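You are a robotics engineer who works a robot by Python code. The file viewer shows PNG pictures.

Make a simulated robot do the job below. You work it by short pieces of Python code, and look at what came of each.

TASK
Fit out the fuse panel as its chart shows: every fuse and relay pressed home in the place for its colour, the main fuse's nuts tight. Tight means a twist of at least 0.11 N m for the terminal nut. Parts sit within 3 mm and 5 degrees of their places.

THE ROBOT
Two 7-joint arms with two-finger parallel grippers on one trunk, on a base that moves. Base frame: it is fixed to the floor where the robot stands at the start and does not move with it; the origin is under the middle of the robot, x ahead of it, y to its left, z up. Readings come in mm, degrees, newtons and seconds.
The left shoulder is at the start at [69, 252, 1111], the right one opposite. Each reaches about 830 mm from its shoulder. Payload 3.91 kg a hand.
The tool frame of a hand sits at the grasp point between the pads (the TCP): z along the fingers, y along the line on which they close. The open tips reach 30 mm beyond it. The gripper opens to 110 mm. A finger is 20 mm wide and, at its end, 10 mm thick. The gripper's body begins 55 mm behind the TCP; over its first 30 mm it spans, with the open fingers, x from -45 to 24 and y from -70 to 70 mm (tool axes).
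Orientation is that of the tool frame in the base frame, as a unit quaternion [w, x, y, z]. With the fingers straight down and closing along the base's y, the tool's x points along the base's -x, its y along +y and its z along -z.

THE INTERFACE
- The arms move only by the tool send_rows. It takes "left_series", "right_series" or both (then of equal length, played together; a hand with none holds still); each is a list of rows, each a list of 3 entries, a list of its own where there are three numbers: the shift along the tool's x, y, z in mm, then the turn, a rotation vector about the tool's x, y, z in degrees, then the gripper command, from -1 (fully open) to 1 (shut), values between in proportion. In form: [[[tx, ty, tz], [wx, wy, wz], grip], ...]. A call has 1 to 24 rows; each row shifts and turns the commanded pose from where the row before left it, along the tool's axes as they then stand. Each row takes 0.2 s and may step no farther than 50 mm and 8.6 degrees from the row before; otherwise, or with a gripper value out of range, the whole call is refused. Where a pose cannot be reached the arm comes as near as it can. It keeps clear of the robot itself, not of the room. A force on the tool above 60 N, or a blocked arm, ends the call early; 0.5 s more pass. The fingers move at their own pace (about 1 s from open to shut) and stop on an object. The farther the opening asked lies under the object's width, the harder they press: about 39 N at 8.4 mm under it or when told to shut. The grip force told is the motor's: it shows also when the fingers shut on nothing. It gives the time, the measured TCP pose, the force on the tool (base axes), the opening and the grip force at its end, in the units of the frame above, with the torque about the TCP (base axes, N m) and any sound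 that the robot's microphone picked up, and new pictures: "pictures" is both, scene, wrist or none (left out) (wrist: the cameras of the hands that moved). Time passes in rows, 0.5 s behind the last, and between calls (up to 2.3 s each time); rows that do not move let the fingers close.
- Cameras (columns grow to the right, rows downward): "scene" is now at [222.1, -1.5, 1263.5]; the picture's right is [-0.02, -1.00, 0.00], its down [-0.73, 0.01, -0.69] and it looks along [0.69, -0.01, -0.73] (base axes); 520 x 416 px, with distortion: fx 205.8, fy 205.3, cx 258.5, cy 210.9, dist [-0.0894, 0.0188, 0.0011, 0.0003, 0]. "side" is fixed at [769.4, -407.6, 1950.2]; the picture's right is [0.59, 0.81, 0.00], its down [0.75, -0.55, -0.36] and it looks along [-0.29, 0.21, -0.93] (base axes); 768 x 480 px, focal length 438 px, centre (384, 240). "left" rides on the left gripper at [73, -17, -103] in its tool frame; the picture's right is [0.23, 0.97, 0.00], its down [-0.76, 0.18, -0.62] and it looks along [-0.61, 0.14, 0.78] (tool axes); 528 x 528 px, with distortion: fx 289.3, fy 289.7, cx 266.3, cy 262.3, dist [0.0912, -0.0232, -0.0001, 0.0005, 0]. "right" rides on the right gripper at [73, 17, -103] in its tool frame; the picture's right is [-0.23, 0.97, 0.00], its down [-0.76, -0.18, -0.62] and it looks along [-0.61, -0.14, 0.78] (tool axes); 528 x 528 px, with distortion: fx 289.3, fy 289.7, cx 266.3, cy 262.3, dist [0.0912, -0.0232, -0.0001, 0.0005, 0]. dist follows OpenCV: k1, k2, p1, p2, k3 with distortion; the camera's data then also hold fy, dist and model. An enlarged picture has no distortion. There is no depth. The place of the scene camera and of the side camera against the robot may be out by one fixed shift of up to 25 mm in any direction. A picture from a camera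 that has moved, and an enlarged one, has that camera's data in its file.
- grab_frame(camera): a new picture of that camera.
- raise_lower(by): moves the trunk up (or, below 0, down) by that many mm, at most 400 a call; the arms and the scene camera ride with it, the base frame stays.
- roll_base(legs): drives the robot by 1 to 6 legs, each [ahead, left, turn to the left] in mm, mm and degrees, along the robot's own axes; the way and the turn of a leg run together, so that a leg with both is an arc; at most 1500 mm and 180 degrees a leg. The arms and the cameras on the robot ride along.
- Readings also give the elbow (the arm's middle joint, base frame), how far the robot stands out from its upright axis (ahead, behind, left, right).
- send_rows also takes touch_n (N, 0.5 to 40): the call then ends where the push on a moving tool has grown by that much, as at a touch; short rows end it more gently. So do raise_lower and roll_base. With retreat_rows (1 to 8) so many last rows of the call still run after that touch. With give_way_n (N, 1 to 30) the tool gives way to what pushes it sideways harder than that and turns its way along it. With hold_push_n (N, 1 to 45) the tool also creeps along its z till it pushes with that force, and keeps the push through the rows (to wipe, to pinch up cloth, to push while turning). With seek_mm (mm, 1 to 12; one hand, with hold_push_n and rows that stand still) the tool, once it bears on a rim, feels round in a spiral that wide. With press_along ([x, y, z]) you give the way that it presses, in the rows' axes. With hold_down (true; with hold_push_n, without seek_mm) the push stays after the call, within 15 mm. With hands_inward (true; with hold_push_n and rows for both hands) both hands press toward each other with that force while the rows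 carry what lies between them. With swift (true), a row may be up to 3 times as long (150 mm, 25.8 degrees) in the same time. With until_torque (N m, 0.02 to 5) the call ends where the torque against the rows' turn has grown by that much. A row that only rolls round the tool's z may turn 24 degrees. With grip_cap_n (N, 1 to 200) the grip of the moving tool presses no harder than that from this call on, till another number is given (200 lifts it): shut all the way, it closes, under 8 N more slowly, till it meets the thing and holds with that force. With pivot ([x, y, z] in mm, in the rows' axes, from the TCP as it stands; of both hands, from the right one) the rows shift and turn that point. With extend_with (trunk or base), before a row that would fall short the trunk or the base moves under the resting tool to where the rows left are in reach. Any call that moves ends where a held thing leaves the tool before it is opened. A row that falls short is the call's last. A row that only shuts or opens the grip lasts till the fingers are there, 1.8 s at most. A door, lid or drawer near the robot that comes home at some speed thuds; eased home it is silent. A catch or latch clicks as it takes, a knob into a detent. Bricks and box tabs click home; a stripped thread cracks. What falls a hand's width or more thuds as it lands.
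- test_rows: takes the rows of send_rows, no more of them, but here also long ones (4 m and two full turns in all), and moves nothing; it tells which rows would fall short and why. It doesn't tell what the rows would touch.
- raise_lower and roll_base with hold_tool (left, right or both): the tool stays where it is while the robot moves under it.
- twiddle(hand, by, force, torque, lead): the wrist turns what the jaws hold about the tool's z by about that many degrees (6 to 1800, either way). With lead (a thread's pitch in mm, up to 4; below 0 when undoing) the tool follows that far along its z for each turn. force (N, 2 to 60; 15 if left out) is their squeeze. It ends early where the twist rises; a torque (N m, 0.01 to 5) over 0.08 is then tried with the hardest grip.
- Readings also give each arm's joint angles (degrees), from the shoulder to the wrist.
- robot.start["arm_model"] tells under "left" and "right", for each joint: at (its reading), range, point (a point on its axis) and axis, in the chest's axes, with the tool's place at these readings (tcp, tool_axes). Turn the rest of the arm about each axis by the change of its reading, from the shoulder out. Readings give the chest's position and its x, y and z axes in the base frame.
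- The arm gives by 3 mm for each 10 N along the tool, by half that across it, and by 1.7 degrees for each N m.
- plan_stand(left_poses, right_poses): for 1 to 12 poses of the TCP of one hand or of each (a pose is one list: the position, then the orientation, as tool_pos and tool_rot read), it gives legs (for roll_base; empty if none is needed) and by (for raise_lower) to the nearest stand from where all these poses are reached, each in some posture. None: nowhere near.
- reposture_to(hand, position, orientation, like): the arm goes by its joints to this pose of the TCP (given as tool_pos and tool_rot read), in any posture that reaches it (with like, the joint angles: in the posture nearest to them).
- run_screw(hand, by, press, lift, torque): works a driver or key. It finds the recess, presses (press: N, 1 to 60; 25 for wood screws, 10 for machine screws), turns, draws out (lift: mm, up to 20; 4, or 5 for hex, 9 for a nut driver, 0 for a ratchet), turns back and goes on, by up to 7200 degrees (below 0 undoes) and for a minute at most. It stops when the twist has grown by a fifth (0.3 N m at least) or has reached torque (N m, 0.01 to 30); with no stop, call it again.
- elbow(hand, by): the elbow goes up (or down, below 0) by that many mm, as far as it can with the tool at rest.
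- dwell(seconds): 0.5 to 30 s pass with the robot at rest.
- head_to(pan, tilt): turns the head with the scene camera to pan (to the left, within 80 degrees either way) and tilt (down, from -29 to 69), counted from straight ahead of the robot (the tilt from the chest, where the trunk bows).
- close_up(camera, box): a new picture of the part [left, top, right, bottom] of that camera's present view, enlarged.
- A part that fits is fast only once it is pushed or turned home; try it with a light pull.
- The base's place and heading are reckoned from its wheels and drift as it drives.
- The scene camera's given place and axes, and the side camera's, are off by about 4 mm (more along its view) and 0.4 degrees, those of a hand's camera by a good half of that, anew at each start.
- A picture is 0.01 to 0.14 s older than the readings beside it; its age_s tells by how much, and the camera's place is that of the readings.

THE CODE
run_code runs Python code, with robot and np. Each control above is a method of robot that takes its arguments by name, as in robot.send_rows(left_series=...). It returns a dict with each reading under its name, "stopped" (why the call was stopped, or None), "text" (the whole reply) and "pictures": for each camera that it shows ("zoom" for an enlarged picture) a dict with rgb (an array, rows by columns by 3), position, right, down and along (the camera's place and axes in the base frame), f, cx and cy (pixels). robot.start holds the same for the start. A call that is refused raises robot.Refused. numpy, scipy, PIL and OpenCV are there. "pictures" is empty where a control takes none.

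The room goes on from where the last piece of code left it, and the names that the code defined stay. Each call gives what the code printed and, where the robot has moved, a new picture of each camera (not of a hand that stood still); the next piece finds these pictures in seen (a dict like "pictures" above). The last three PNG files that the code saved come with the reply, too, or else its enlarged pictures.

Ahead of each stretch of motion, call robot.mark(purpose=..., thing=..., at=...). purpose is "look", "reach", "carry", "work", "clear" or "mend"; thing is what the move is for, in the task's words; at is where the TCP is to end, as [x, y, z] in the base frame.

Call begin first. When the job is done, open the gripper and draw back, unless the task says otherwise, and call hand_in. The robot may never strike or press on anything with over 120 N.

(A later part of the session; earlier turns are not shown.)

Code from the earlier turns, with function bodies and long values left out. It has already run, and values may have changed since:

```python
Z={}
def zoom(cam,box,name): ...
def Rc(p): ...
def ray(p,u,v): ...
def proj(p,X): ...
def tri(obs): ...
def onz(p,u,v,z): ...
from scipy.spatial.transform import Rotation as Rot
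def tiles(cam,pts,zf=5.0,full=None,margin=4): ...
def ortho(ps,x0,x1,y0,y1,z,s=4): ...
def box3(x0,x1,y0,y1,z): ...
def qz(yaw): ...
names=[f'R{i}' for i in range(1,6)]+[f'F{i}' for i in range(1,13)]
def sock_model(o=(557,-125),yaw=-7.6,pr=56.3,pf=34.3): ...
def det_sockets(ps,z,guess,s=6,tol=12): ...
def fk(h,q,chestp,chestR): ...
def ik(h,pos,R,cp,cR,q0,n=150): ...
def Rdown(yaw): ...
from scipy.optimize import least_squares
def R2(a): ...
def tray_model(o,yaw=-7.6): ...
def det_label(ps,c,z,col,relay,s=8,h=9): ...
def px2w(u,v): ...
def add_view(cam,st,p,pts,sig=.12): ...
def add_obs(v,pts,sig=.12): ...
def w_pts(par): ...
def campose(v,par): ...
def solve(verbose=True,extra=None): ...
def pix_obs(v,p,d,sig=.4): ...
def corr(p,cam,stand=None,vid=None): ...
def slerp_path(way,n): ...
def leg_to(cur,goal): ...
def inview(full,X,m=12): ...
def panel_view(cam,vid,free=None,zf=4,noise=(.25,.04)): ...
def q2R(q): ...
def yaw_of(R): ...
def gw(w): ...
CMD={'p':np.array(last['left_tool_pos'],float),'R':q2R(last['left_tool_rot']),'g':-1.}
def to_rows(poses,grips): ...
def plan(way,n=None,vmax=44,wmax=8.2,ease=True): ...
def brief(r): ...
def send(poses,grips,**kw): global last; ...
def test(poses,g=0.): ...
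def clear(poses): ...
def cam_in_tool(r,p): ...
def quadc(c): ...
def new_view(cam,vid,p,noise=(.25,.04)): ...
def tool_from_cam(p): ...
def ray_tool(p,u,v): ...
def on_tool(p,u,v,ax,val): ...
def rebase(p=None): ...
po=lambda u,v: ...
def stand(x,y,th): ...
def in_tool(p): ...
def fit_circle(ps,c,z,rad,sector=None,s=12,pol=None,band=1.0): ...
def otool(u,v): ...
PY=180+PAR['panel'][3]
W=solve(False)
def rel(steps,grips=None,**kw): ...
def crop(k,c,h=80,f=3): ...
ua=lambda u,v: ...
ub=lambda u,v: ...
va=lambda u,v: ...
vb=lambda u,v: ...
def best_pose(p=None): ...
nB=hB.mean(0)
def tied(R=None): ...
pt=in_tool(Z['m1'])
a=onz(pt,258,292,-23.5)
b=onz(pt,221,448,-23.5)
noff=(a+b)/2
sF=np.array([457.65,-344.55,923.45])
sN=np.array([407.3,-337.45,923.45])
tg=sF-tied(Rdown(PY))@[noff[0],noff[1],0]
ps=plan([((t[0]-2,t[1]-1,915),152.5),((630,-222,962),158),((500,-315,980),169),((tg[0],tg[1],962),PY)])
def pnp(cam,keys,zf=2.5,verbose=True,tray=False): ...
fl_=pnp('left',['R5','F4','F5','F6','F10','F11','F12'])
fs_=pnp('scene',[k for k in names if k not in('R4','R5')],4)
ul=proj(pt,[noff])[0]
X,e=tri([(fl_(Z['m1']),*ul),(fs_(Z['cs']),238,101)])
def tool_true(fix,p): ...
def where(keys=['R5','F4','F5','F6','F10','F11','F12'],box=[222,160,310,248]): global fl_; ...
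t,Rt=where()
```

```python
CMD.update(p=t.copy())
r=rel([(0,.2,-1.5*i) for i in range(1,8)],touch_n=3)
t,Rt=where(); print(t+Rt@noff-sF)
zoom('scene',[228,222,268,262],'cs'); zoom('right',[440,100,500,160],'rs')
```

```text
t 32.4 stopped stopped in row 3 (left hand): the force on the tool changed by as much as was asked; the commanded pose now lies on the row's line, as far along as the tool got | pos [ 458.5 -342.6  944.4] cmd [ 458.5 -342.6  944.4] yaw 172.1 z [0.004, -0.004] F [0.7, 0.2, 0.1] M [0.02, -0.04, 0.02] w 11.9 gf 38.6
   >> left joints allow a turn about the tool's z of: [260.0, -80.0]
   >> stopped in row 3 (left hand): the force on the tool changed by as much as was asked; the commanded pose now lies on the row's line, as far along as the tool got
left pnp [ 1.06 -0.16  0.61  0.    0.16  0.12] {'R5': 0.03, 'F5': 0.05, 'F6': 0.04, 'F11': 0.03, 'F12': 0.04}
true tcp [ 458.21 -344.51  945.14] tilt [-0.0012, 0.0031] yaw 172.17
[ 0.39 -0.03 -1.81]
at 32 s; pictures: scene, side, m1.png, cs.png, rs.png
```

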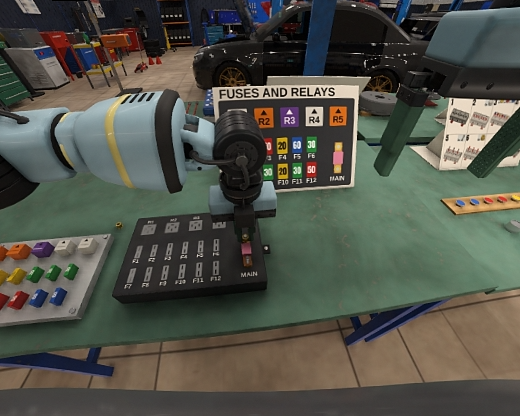

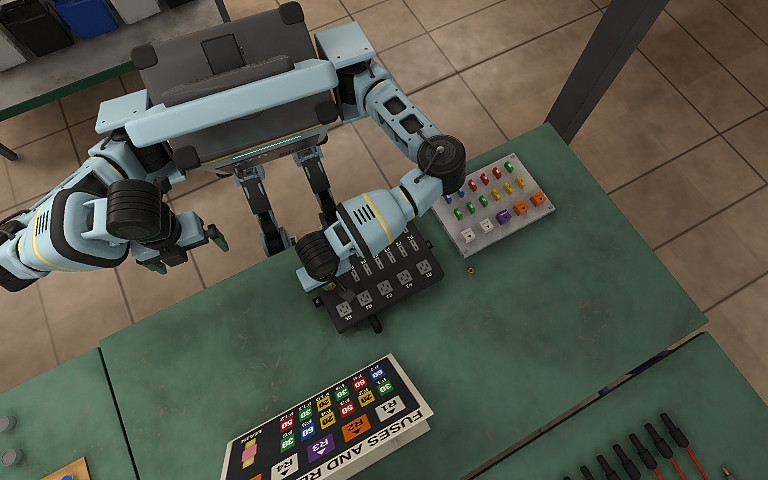

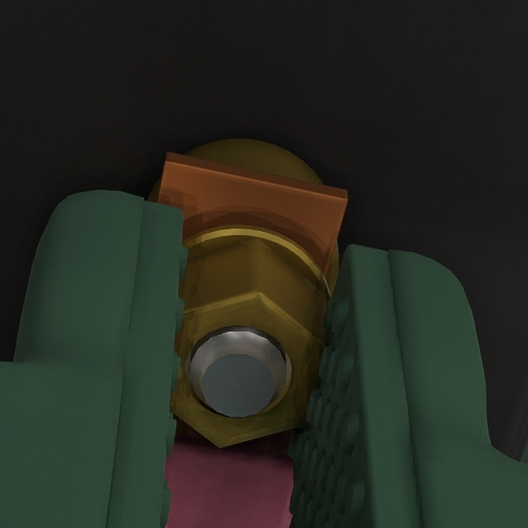

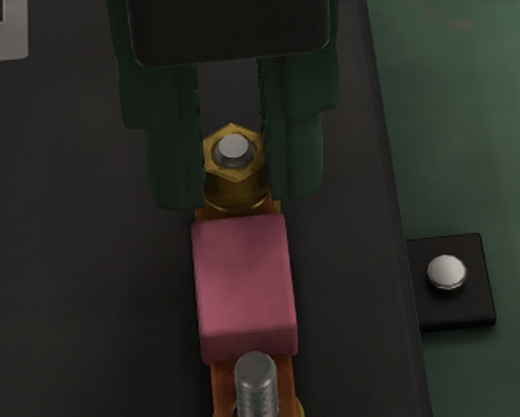

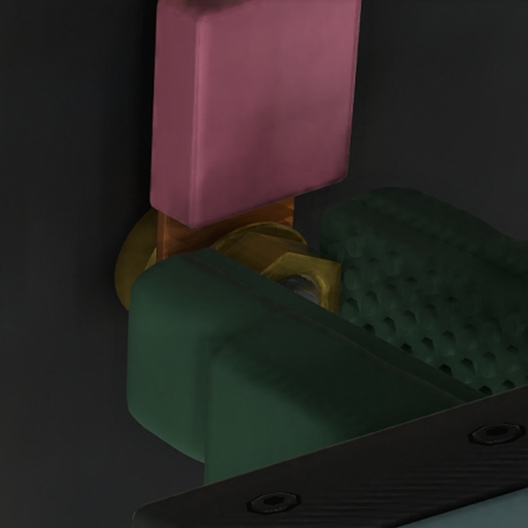

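```python
CMD.update(p=t.copy(),R=Rdown(172.1))
robot.mark(purpose='work',thing='terminal nut',at=[sF[0],sF[1],946])
r=rel([(0,0,0),(-.5,0,2.2)],[gw(21),gw(21)])
r=robot.twiddle(hand='left',by=360,force=15,torque=0.14,lead=1.25); last=r; brief(r)
t,Rt=where()
zoom('scene',[228,222,268,262],'cs'); zoom('right',[440,100,500,160],'rs')
```

```text
t 33.5 stopped None | pos [ 456.2 -345.   946.7] cmd [ 457.71 -344.51  947.34] yaw 172.1 z [0.004, -0.004] F [0.1, -1.0, 0.5] M [0.02, 0.0, 0.02] w 21.2 gf 0.1
   >> left joints allow a turn about the tool's z of: [260.0, -110.0]
t 50.2 stopped None | pos [ 457.8 -343.6  944.4] cmd [ 457.71 -344.51  947.34] yaw -8.3 z [0.002, -0.004] F [0.2, 0.4, 0.0] M [0.02, -0.01, -0.01] w 21.6 gf 0.0
   >> fingers rolled: 360.0
   >> strokes: 3
left pnp [ 0.84 -0.02  0.87 -0.11  0.01 -0.05] {'F4': 0.03, 'F5': 0.02, 'F6': 0.03, 'F11': 0.05, 'F12': 0.03}
true tcp [ 457.98 -344.64  946.54] tilt [-0.0039, 0.0065] yaw 351.64
at 50 s; pictures: scene, left, side, m1.png, cs.png, rs.png
```

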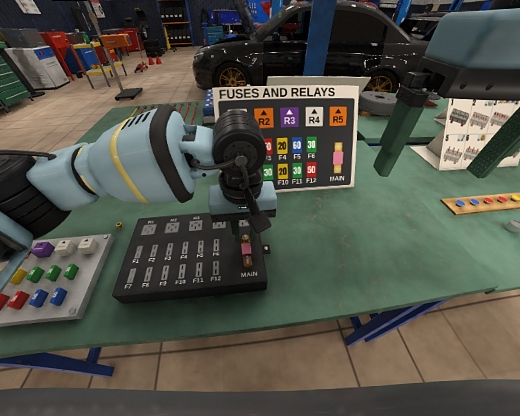

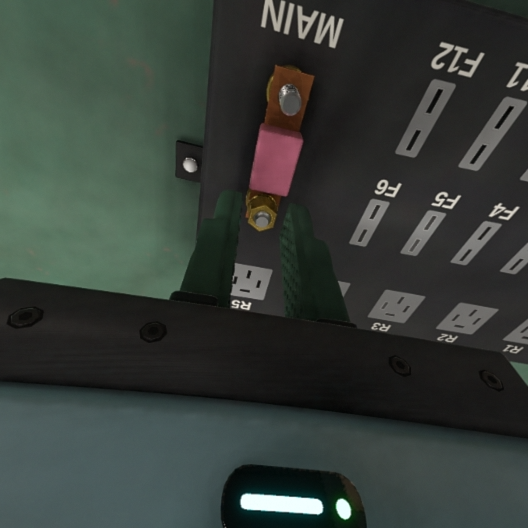

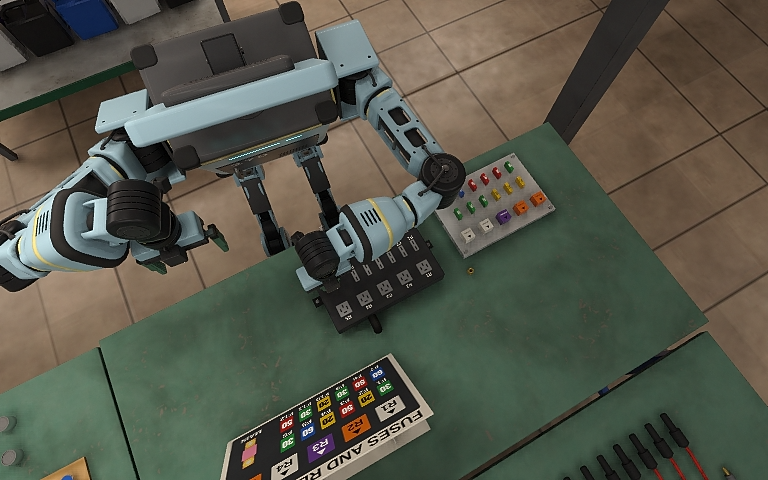

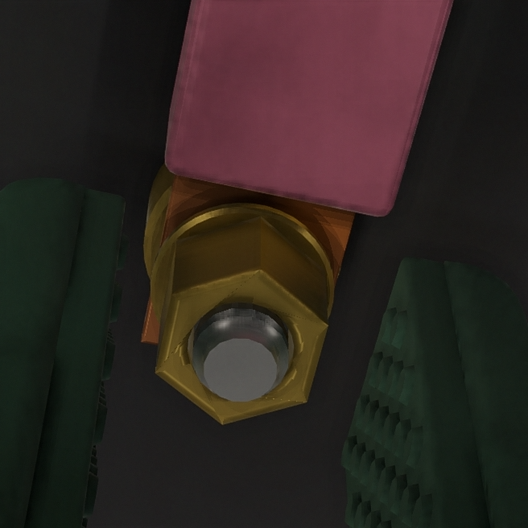

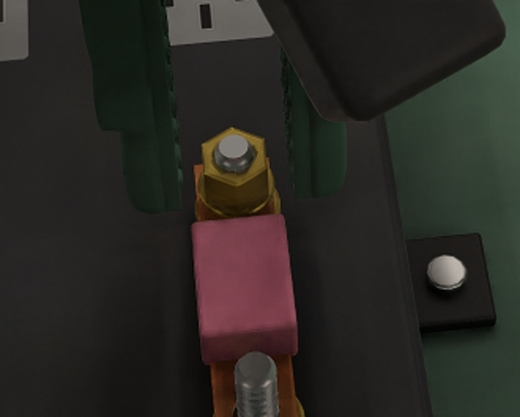

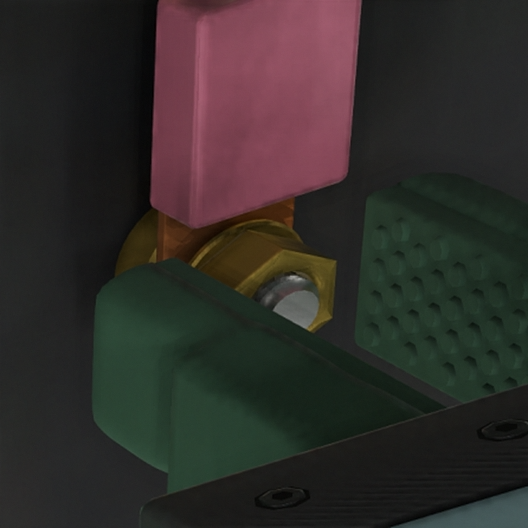

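```python
print(last['text'])
def nut_z(p,pts,s):
    "height at which the marked hex corners centre on the stud's axis"
    f=lambda z:np.array([onz(p,*u,z[0]) for u in pts]).mean(0)[:2]-s[:2]
    z=least_squares(f,[920.]); h=np.array([onz(p,*u,z.x[0]) for u in pts]); d=h-h.mean(0)
    return z.x[0],z.fun,np.linalg.norm(d,axis=1).mean(),np.mean((np.degrees(np.arctan2(d[:,1],d[:,0]))+8.05+30)%60-30)
pl=fl_(Z['m1']); print('stud top seen',onz(pl,241,370,923.45)-sF)
print(nut_z(pl,[(261,269),(328,324),(306,404),(221,424),(155,371),(173,292)],sF))
fs_=pnp('scene',[k for k in names if k not in('R4','R5')],4,False); psn=fs_(Z['cs'])
print('stud',onz(psn,233,149,923.45)-sF); print(nut_z(psn,[(231,127),(263,137),(268,168),(237,186),(204,172),(202,143)],sF))
print('body corners',[onz(pl,*u,914.8)-sF for u in [(167,172),(390,216)]])
```

```text
t: 50.2
left_tool_pos: [457.8, -343.6, 944.4]
left_tool_rot: [0.001, 0.072, 0.997, -0.002]
left_contact_force: [0.2, 0.4, 0.0]
left_mean force: [0.01, 0.01, 0.15]
left_moment: [0.02, -0.01, -0.01]
left_grip_width: 21.6
left_grasp_force: 0.0
left_joint angles: [116.2, 17.8, -83.4, 100.7, -91.5, 95.9, -91.3]
left_elbow: [468.3, -34.7, 1101.5]
right_tool_pos: [327.7, -537.9, 1173.8]
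right_tool_rot: [0.0, 0.125, 0.992, -0.001]
right_contact_force: [-0.2, -0.5, 0.0]
right_mean force: [0.09, 0.18, 0.17]
right_moment: [0.0, 0.0, 0.01]
right_grip_width: 110.0
right_grasp_force: 0.0
right_joint angles: [142.5, 43.4, -72.1, 112.1, -58.7, 113.3, -101.9]
right_elbow: [185.2, -775.2, 1229.2]
trunk travel left (down, up): [-378.0, 136.0]
robot x, y, heading: [6.9, -253.3, -14.6]
stands out: [510.0, 298.0, 384.0, 531.0]
chest position: [52.7, -266.7, 1123.9]
chest axes: [[0.8499, -0.2173, -0.4801], [0.2477, 0.9688, 0.0], [0.4651, -0.1189, 0.8772]]
head pan, tilt: [-0.9, 46.5]
fingers rolled: 360.0
strokes: 3
stud top seen [ 0.12 -0.1   0.  ]
(np.float64(920.2408612500641), array([ 0.01, -0.18]), np.float64(7.555631349389709), np.float64(-0.6746830516903236))
stud [-0.5   0.15  0.  ]
(np.float64(920.5866050452312), array([-0.01, -0.09]), np.float64(7.462485972169532), np.float64(-0.3642076833263535))
body corners [array([-12.57,  -7.11,  -8.65]), array([-10.23,  11.26,  -8.65])]
at 50 s; pictures: 203_zoom.png
```

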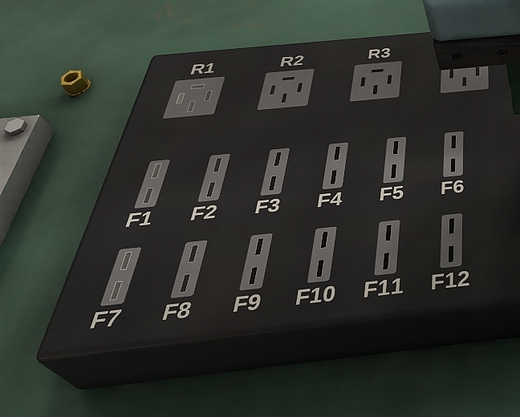

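```python
r=robot.twiddle(hand='left',by=720,force=15,torque=0.14,lead=0.1); last=r; brief(r); print(r['left_joint angles'])
t,Rt=where()
zoom('scene',[228,222,268,262],'cs'); zoom('right',[440,100,500,160],'rs')
```

```text
t 92.5 stopped None | pos [ 458.6 -343.   944.7] cmd [ 457.71 -344.51  947.34] yaw -9.2 z [0.009, -0.009] F [0.9, 0.4, 0.5] M [-0.01, -0.02, -0.03] w 21.6 gf 0.0
   >> fingers rolled: 720.0
   >> strokes: 5
[111.8, 17.3, -78.3, 101.1, -95.3, 100.2, -92.2]
left pnp [-0.69 -0.37  1.55 -0.07  0.    0.  ] {'F4': 0.01, 'F5': 0.02, 'F6': 0.02, 'F11': 0.05, 'F12': 0.03}
true tcp [ 457.57 -344.48  946.09] tilt [-0.0092, 0.0107] yaw 350.83
at 93 s; pictures: scene, side, m1.png, cs.png, rs.png
```

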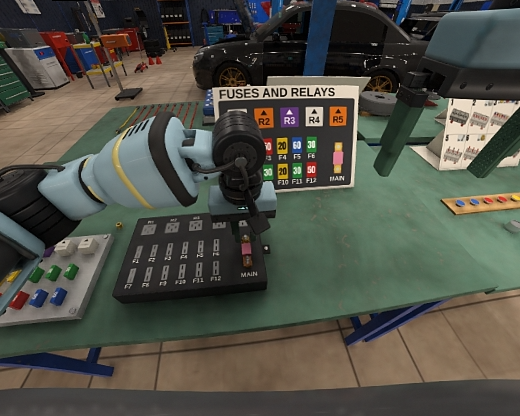

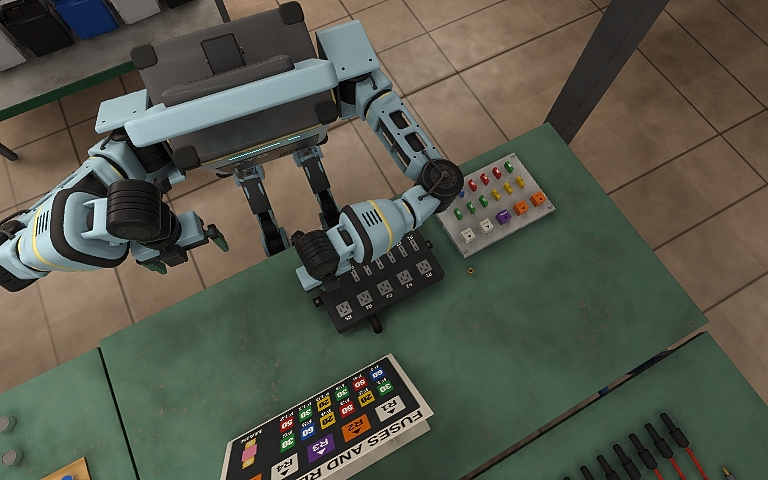

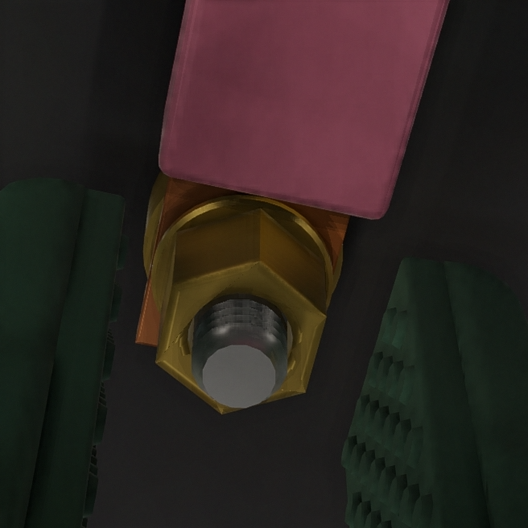

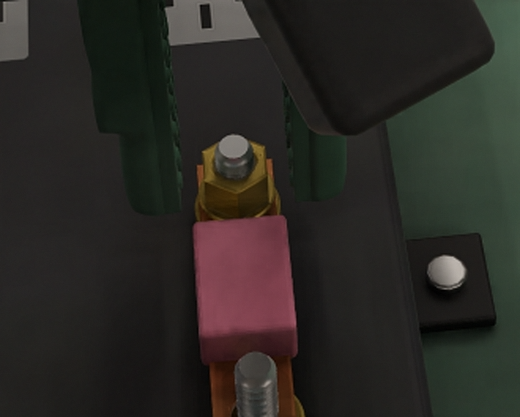

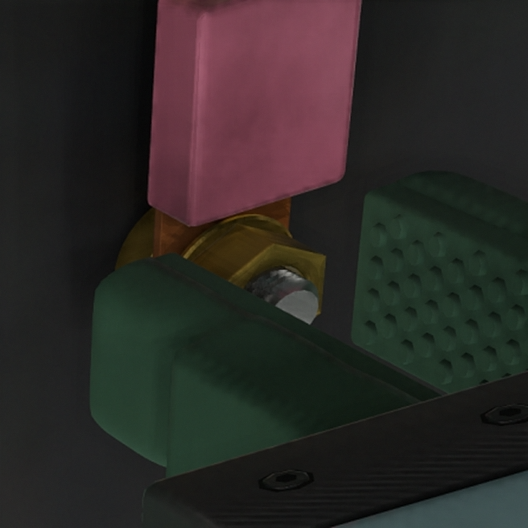

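```python
pl=fl_(Z['m1']); st=onz(pl,238.5,376,923.45); print('stud top seen',st-sF)
print(nut_z(pl,[(260,260),(326,315),(305,393),(221,415),(155,361),(172,282)],st))
fs_=pnp('scene',[k for k in names if k not in('R4','R5')],4,False); psn=fs_(Z['cs'])
st2=onz(psn,233.5,149,923.45); print('stud',st2-sF); print(nut_z(psn,[(232,134),(264,145),(268,175),(238,193),(205,180),(202,150)],st2))
print('body corners',[R2(8.05)@(onz(pl,*u,914.8)-sF)[:2] for u in [(160,169),(383,219)]])
zoom('right',[452,115,484,147],'a')
print(last['left_elbow'])
```

```text
stud top seen [ 0.14 -0.21  0.  ]
(np.float64(917.5473390590879), array([ 0., -0.]), np.float64(7.6108201151314985), np.float64(-1.2818470852301094))
stud [-0.51  0.07  0.  ]
(np.float64(918.7751445520844), array([-0.01, -0.08]), np.float64(7.46486300512844), np.float64(-0.37294546396320466))
body corners [array([-12.19,  -9.24]), array([-11.69,   9.3 ])]
[463.8, -37.7, 1079.1]
at 93 s; pictures: a.png
```

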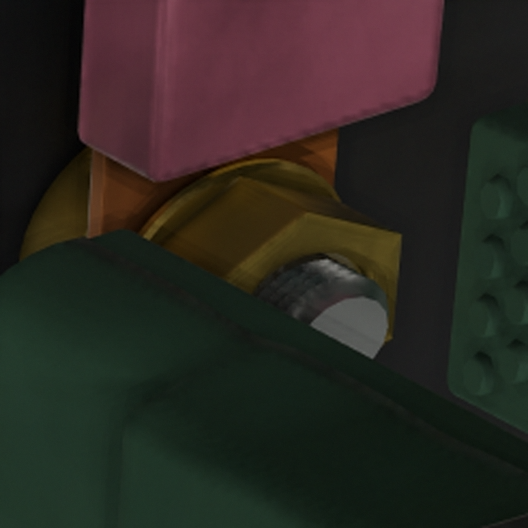

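```python
CMD.update(p=t.copy(),R=Rt@np.diag([1,-1,-1.]))
AX=-8.05; ux=np.r_[R2(AX)@[1,0],0]
tg=np.r_[(sF+6.5*ux)[:2],940.7]
r=send([(np.r_[tg[:2],945],Rdown(AX-.8)),(tg,Rdown(AX-.8))],gw(19.5),touch_n=5)
t,Rt=where(); print('stud in tool',Rt.T@(np.r_[sF[:2],914]-t))
zoom('scene',[228,222,268,262],'cs')
```

```text
t 93.6 stopped None | pos [ 464.8 -344.8  939. ] cmd [ 464.09 -345.46  940.7 ] yaw -8.5 z [0.002, 0.004] F [0.2, 0.0, -0.2] M [0.0, 0.02, -0.01] w 19.8 gf 0.1
   >> left joints allow a turn about the tool's z of: [70.0, -260.0]
left pnp [ 0.14 -0.86  1.04 -0.09  0.01 -0.04] {'F4': 0.02, 'F5': 0.01, 'F6': 0.03, 'F12': 0.03}
true tcp [ 464.67 -345.32  940.05] tilt [-0.0026, -0.0011] yaw 351.32
stud in tool [  7.12   0.34 -26.03]
at 94 s; pictures: scene, left, side, m1.png, cs.png
```

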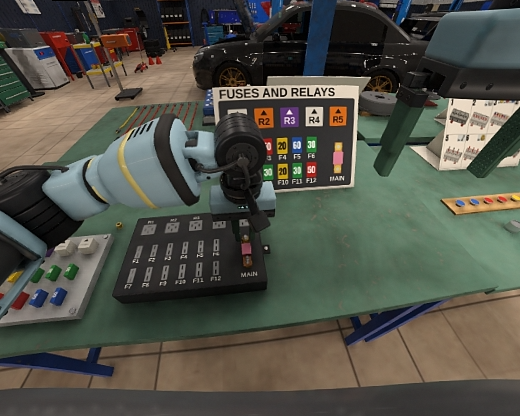

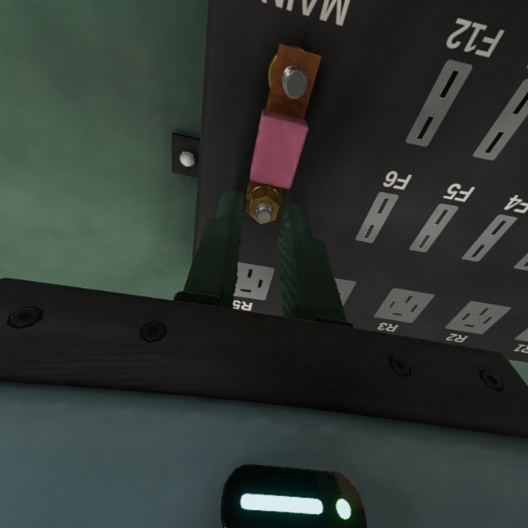

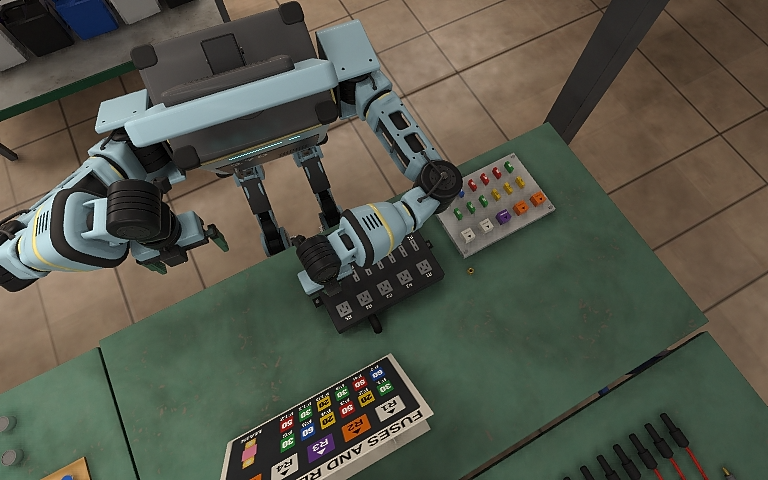

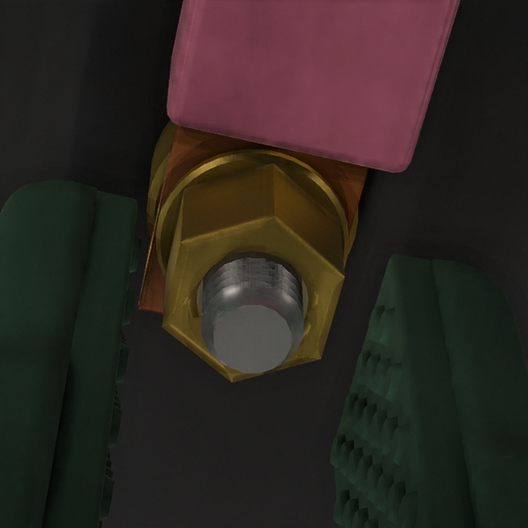

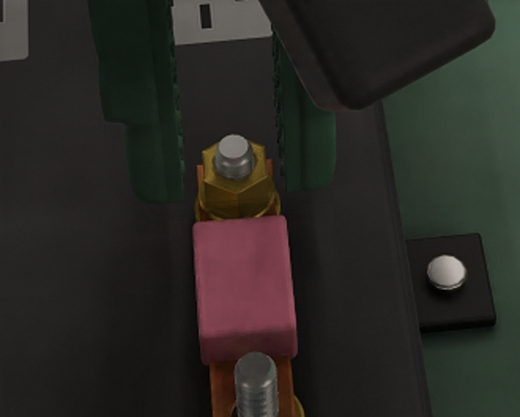

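```python
CMD.update(p=t.copy(),R=Rt@np.diag([1,-1,-1.]))
PIV=np.array([7.1,-.34,26.])
def short(r): print('  t',r['t'],'yaw %.1f'%yaw_of(q2R(r['left_tool_rot'])),'pos',r['left_tool_pos'],'F',r['left_contact_force'],'M',r['left_moment'],'w',r['left_grip_width'],'gf',r['left_grasp_force'],'|',r['stopped'],[l for l in r['text'].split('\n') if 'sound' in l or 'hear' in l or 'torque' in l])
def prow(rows,**kw):
    global last
    r=robot.send_rows(left_series=rows,pivot=PIV.tolist(),**kw); last=r; short(r); CMD['g']=rows[-1][2]; return r
GR=gw(8.5); GO=gw(19.5); O3=[0,0,0]
def turn(deg,n,g=GR,tq=.08): return prow([[O3,O3,g]]+[[O3,[0,0,deg/n],g]]*n,until_torque=tq)
def back(deg,n=4,shift=O3): return prow([[O3,O3,GO]]+[[list(shift),[0,0,-deg/n],GO]]+[[O3,[0,0,-deg/n],GO]]*(n-1))
try:
    r=turn(29.4,3)
except robot.Refused as e:
    print('refused',e)
```

```text
t 95.1 yaw -38.1 pos [463.0, -347.7, 938.5] F [0.0, -0.3, 0.3] M [-0.02, -0.02, -0.03] w 12.1 gf 13.8 | None []
at 95 s; pictures: scene, left, side
```

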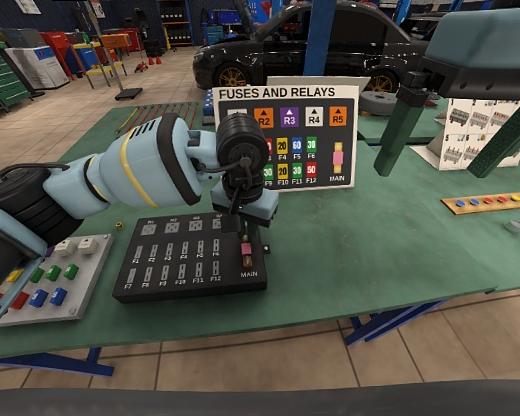

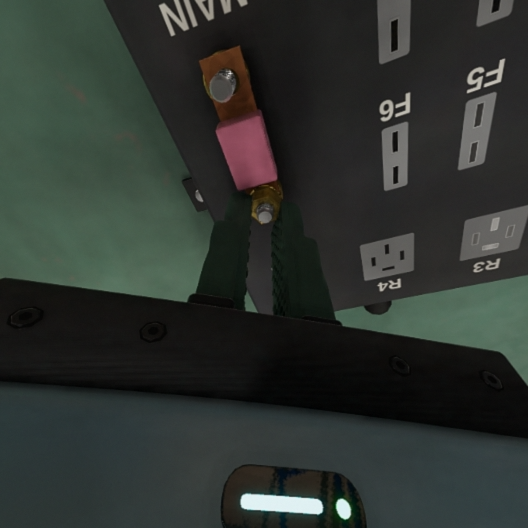

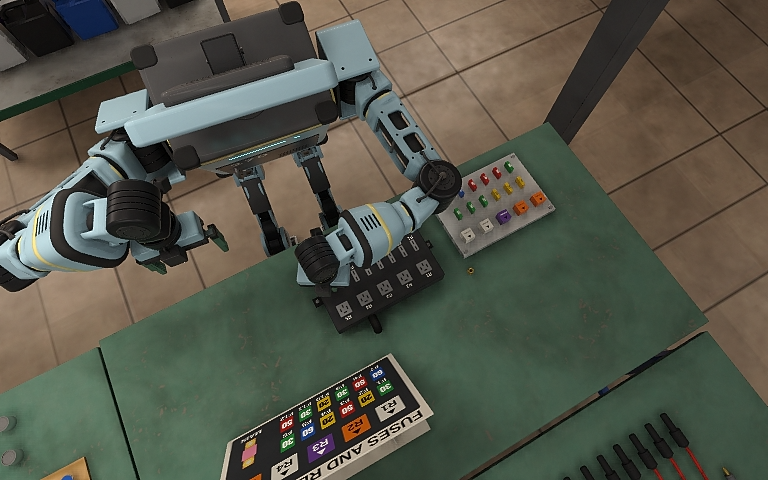

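```python
zoom('left',[222,160,310,248],'a')
def strokes(n):
    for i in range(n):
        r=back(60)
        if r['stopped'] or np.linalg.norm(r['left_contact_force'])>3: return i
        r=turn(60,4)
        if r['stopped'] or np.linalg.norm(r['left_contact_force'])>6 or r['left_grip_width']>12.9: return i+.5
    return n
print(strokes(6))
t,Rt=where(); print('stud in tool',Rt.T@(np.r_[sF[:2],914]-t))
zoom('scene',[228,222,268,262],'cs')
```

```text
t 96.8 yaw 22.1 pos [464.3, -340.3, 939.7] F [0.4, -0.6, 0.2] M [-0.01, 0.01, -0.02] w 19.4 gf 0.0 | None []
  t 98.9 yaw -38.1 pos [462.7, -349.1, 939.8] F [-0.7, -0.5, 0.5] M [0.03, 0.05, 0.0] w 12.1 gf 19.0 | None []
  t 100.6 yaw 22.0 pos [463.5, -340.1, 939.8] F [0.1, -0.5, -0.8] M [0.03, 0.01, 0.0] w 19.3 gf 0.1 | None []
  t 102.3 yaw -38.1 pos [463.7, -348.1, 938.4] F [1.5, -2.8, -0.7] M [-0.01, 0.01, 0.02] w 12.2 gf 19.3 | None []
  t 104.0 yaw 22.3 pos [464.5, -341.3, 940.0] F [0.0, -0.7, -0.9] M [-0.04, 0.02, 0.02] w 19.3 gf 0.0 | None []
  t 106.1 yaw -38.2 pos [463.9, -347.6, 938.7] F [-0.1, -1.6, 0.1] M [-0.03, 0.04, 0.02] w 12.2 gf 19.5 | None []
  t 107.8 yaw 21.9 pos [464.2, -340.0, 939.8] F [-0.7, -0.5, 0.2] M [0.02, 0.01, 0.01] w 19.6 gf 0.1 | None []
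  t 109.8 yaw -37.9 pos [463.1, -346.4, 940.4] F [1.3, -1.2, 0.7] M [-0.03, -0.02, 0.01] w 12.2 gf 18.8 | None []
  t 111.5 yaw 22.0 pos [464.1, -338.8, 939.7] F [0.0, 0.7, -0.6] M [-0.01, 0.0, 0.02] w 19.5 gf 0.1 | None []
  t 113.6 yaw -38.1 pos [464.1, -347.9, 939.9] F [1.4, -1.7, 0.8] M [0.05, -0.09, 0.01] w 12.4 gf 19.2 | None []
  t 115.4 yaw 22.1 pos [464.8, -339.1, 940.1] F [-0.5, -0.3, 0.7] M [-0.01, -0.01, -0.02] w 19.3 gf 0.1 | None []
  t 117.0 yaw -8.1 pos [464.2, -345.1, 939.3] F [-0.8, 1.2, -0.7] M [0.07, 0.02, -0.06] w 12.2 gf 19.2 | stopped in row 5 (left hand): the torque grew by the amount asked; the commanded pose is now the measured one ['stopped in row 5 (left hand): the torque grew by the amount asked; the commanded pose is now the measured one']
5.5
left pnp [ 0.07 -0.4   1.17 -0.12  0.02 -0.02] {'F4': 0.03, 'F5': 0.0, 'F6': 0.05, 'F12': 0.04}
true tcp [ 464.89 -345.71  940.43] tilt [0.0019, -0.0002] yaw 351.88
stud in tool [  7.28  -0.13 -26.44]
at 117 s; pictures: scene, left, side, a.png, m1.png, cs.png
```

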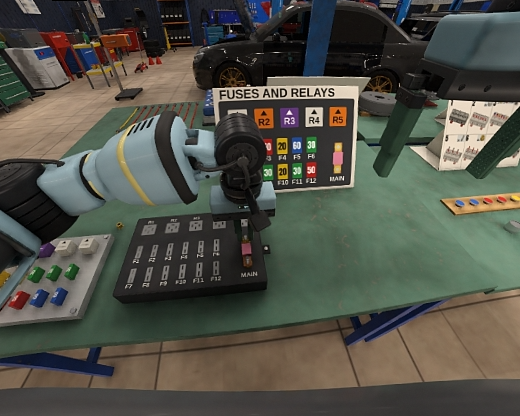

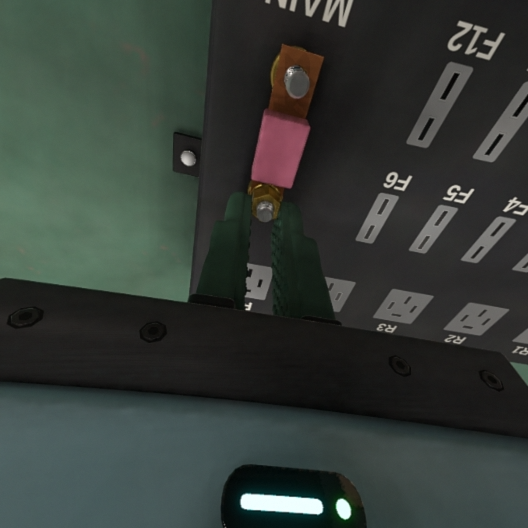

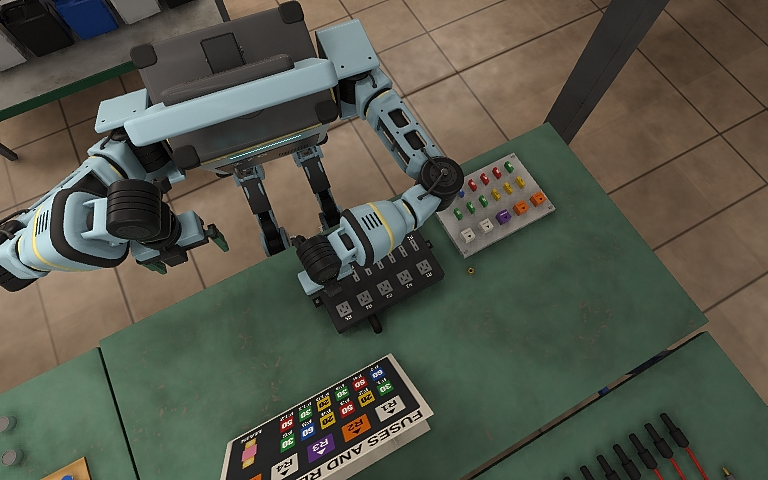

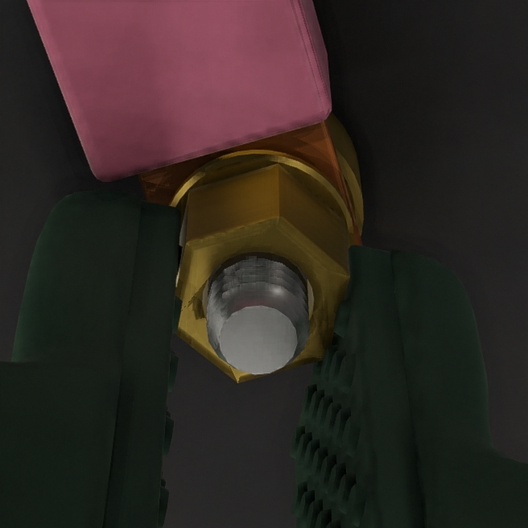

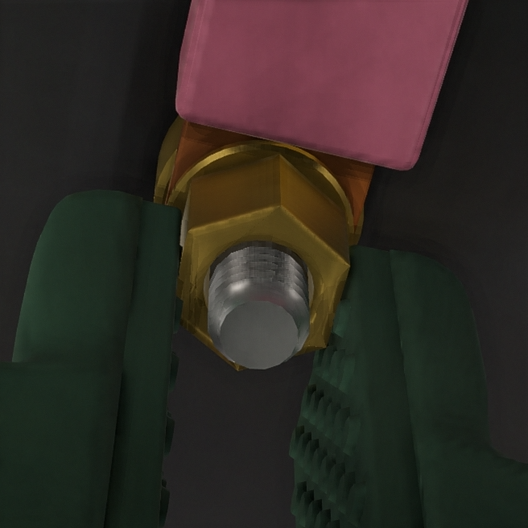

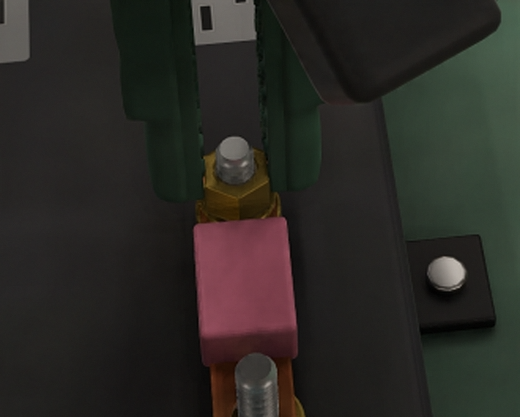

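```python
pl=fl_(Z['m1']); st=onz(pl,258,337,923.45); print('stud top seen',st-sF)
print(nut_z(pl,[(278,204),(238,371)],st))
v=onz(pl,278,204,916.4); o,d=ray(pl,279,155); s=np.linalg.lstsq(np.c_[d,[0,0,1.]],v-o,rcond=None)[0]; print('hex height',s[1])
zoom('right',[444,108,488,152],'a'); zoom('left',[240,175,290,225],'b')
print(last['text'])
```

```text
stud top seen [ 0.28 -0.18  0.  ]
(np.float64(916.0011912100388), array([ 0.  , -0.05]), np.float64(7.577489788106454), np.float64(0.613269758761934))
hex height 8.991910531338627
t: 117.0
left_tool_pos: [464.2, -345.1, 939.3]
left_tool_rot: [-0.002, 0.071, 0.997, 0.0]
left_contact_force: [-0.8, 1.2, -0.7]
left_moment: [0.07, 0.02, -0.06]
left_grip_width: 12.2
left_grasp_force: 19.2
left_joint angles: [113.6, 17.3, -81.6, 98.9, -93.6, 97.6, -92.7]
left_elbow: [464.4, -36.7, 1090.8]
right_tool_pos: [327.6, -537.8, 1173.8]
right_tool_rot: [0.0, 0.124, 0.992, -0.001]
right_contact_force: [1.0, -0.2, -0.4]
right_moment: [0.02, 0.0, 0.02]
right_grip_width: 110.0
right_grasp_force: 0.0
right_joint angles: [142.3, 43.4, -72.1, 112.2, -58.8, 113.2, -101.9]
right_elbow: [182.3, -774.7, 1229.8]
left joints allow a turn about the tool's z of: [80.0, -260.0]
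trunk travel left (down, up): [-380.0, 135.0]
robot x, y, heading: [6.9, -253.3, -14.6]
stands out: [517.0, 298.0, 383.0, 532.0]
chest position: [50.5, -266.5, 1124.4]
chest axes: [[0.8507, -0.2175, -0.4786], [0.2477, 0.9688, 0.0], [0.4637, -0.1185, 0.878]]
head pan, tilt: [-0.9, 46.5]
stopped in row 5 (left hand): the torque grew by the amount asked; the commanded pose is now the measured one
at 117 s; pictures: a.png, b.png
```

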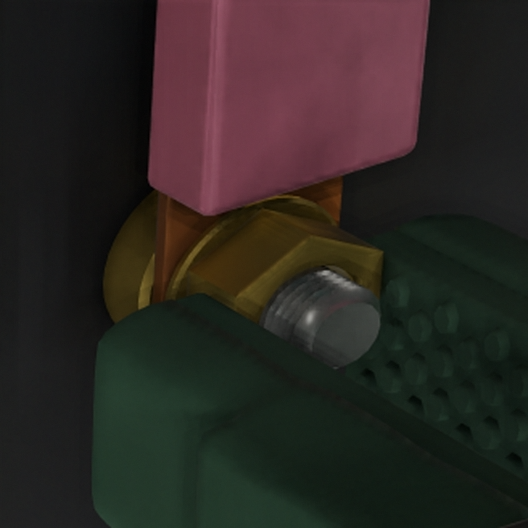

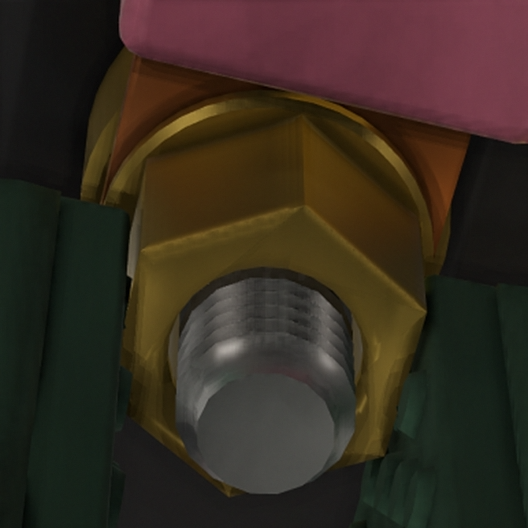

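```python
PIV=np.array([7.25,.1,26.])
r=prow([[O3,O3,1.]]+[[O3,[0,0,1.5],1.]]*3+[[O3,O3,1.]]*2,until_torque=.3)
print([l for l in r['text'].split('\n') if 'left' in l and ('mean' in l or 'moment' in l)])
tot=4.5
while r['stopped'] is None and abs(r['left_moment'][2])<.13 and tot<27:
    r=prow([[O3,[0,0,1.5],1.]]*3,until_torque=.2); tot+=4.5
print(tot)
```

```text
t 118.8 yaw -12.2 pos [464.1, -345.6, 939.3] F [-0.5, -0.2, -0.1] M [0.05, -0.01, 0.07] w 12.3 gf 38.8 | None []
['left_mean force: [-0.42, -0.45, 0.03]', 'left_moment: [0.05, -0.01, 0.07]']
  t 119.6 yaw -16.6 pos [464.7, -345.8, 939.9] F [-0.3, -0.1, 0.2] M [0.01, -0.02, 0.21] w 12.3 gf 38.7 | None []
9.0
at 120 s; pictures: scene, left, side
```

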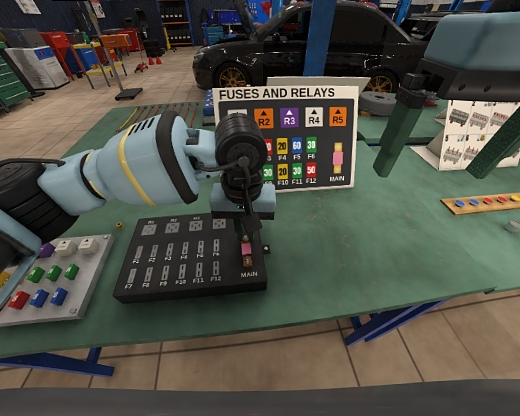

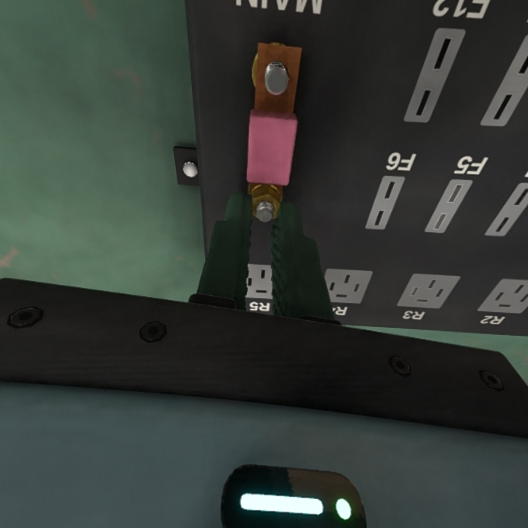

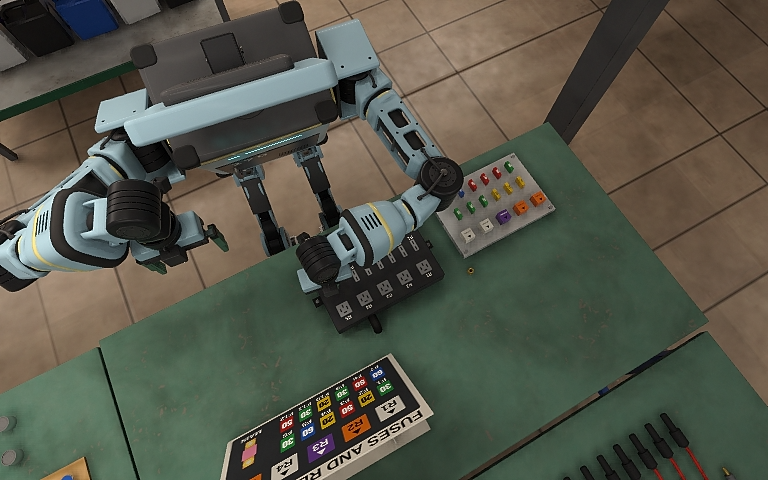

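```python
r=robot.dwell(seconds=.5); last=r; short(r)
zoom('left',[240,175,290,225],'b')
t,Rt=where(); CMD.update(p=t.copy(),R=Rt@np.diag([1,-1,-1.]))
robot.mark(purpose='clear',thing='terminal nut',at=[t[0],t[1],965])
r=send([(CMD['p'],CMD['R'])],gw(26))
y0=yaw_of(CMD['R']); print(y0)
ps=plan([((t[0]+2,t[1]+2,965),y0+8),((530,-230,990),50),((605,-85,965),110),((nB[0],nB[1],908),133.7)]); print(len(ps)); test(ps)
```

```text
t 120.1 yaw -16.7 pos [464.7, -345.8, 939.9] F [-0.1, -0.2, -0.8] M [0.02, 0.0, 0.12] w 12.3 gf 38.5 | None []
left pnp [ 0.1  -0.79  0.15 -0.02 -0.   -0.01] {'F5': 0.01, 'F6': 0.02, 'F12': 0.0}
true tcp [ 464.63 -346.67  940.32] tilt [0.0004, -0.001] yaw 343.18
t 120.6 stopped None | pos [ 464.7 -345.8  939.9] cmd [ 464.63 -346.67  940.32] yaw -16.7 z [-0.002, 0.002] F [-0.4, 0.6, 0.1] M [-0.02, 0.0, -0.01] w 25.6 gf 0.1
   >> left joints allow a turn about the tool's z of: [70.0, -270.0]
-16.81900839064161
20
every row is in reach
at 121 s; pictures: scene, left, side, b.png, m1.png
```

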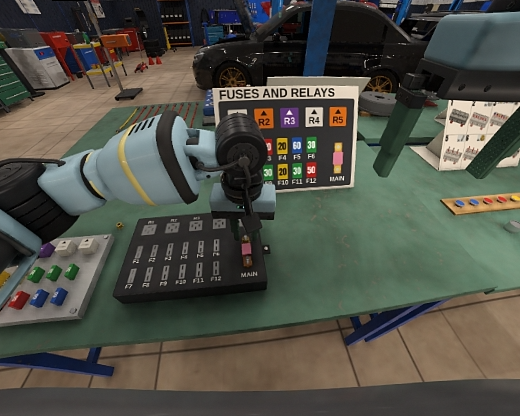

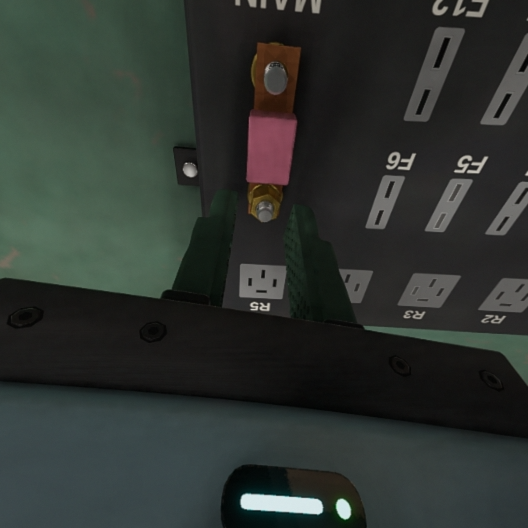

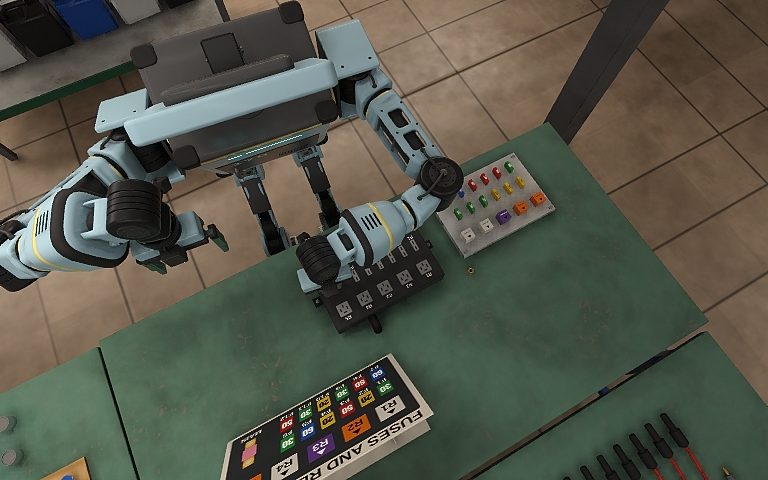

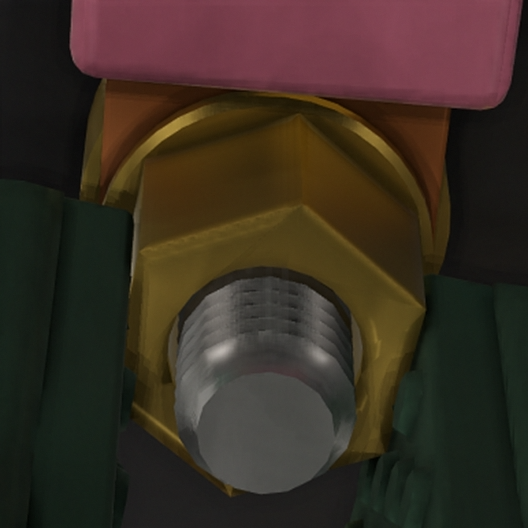

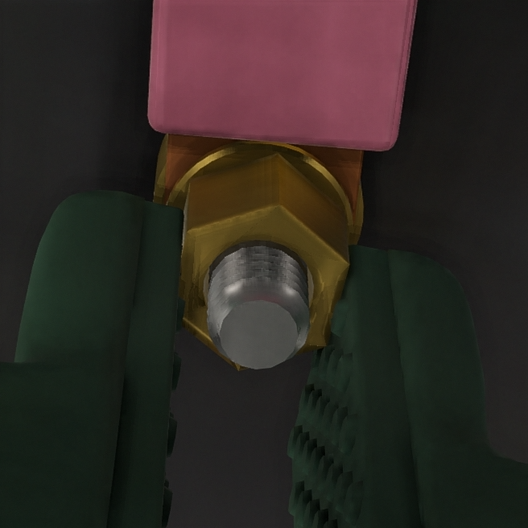

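```python
robot.mark(purpose='work',thing='terminal nut',at=[t[0],t[1],940])
r=prow([[O3,O3,1.]]+[[O3,[0,0,1.5],1.]]*12,until_torque=.22)
print(r['text'].split('\n')[-1])
zoom('left',[240,175,290,225],'b')
```

```text
t 122.2 yaw -18.8 pos [464.6, -346.1, 939.9] F [-0.3, 0.7, 0.9] M [0.01, 0.01, 0.0] w 11.9 gf 39.0 | stopped in row 4 (left hand): the torque grew by the amount asked; the commanded pose is now the measured one ['stopped in row 4 (left hand): the torque grew by the amount asked; the commanded pose is now the measured one']
stopped in row 4 (left hand): the torque grew by the amount asked; the commanded pose is now the measured one
at 122 s; pictures: scene, left, side, b.png
```

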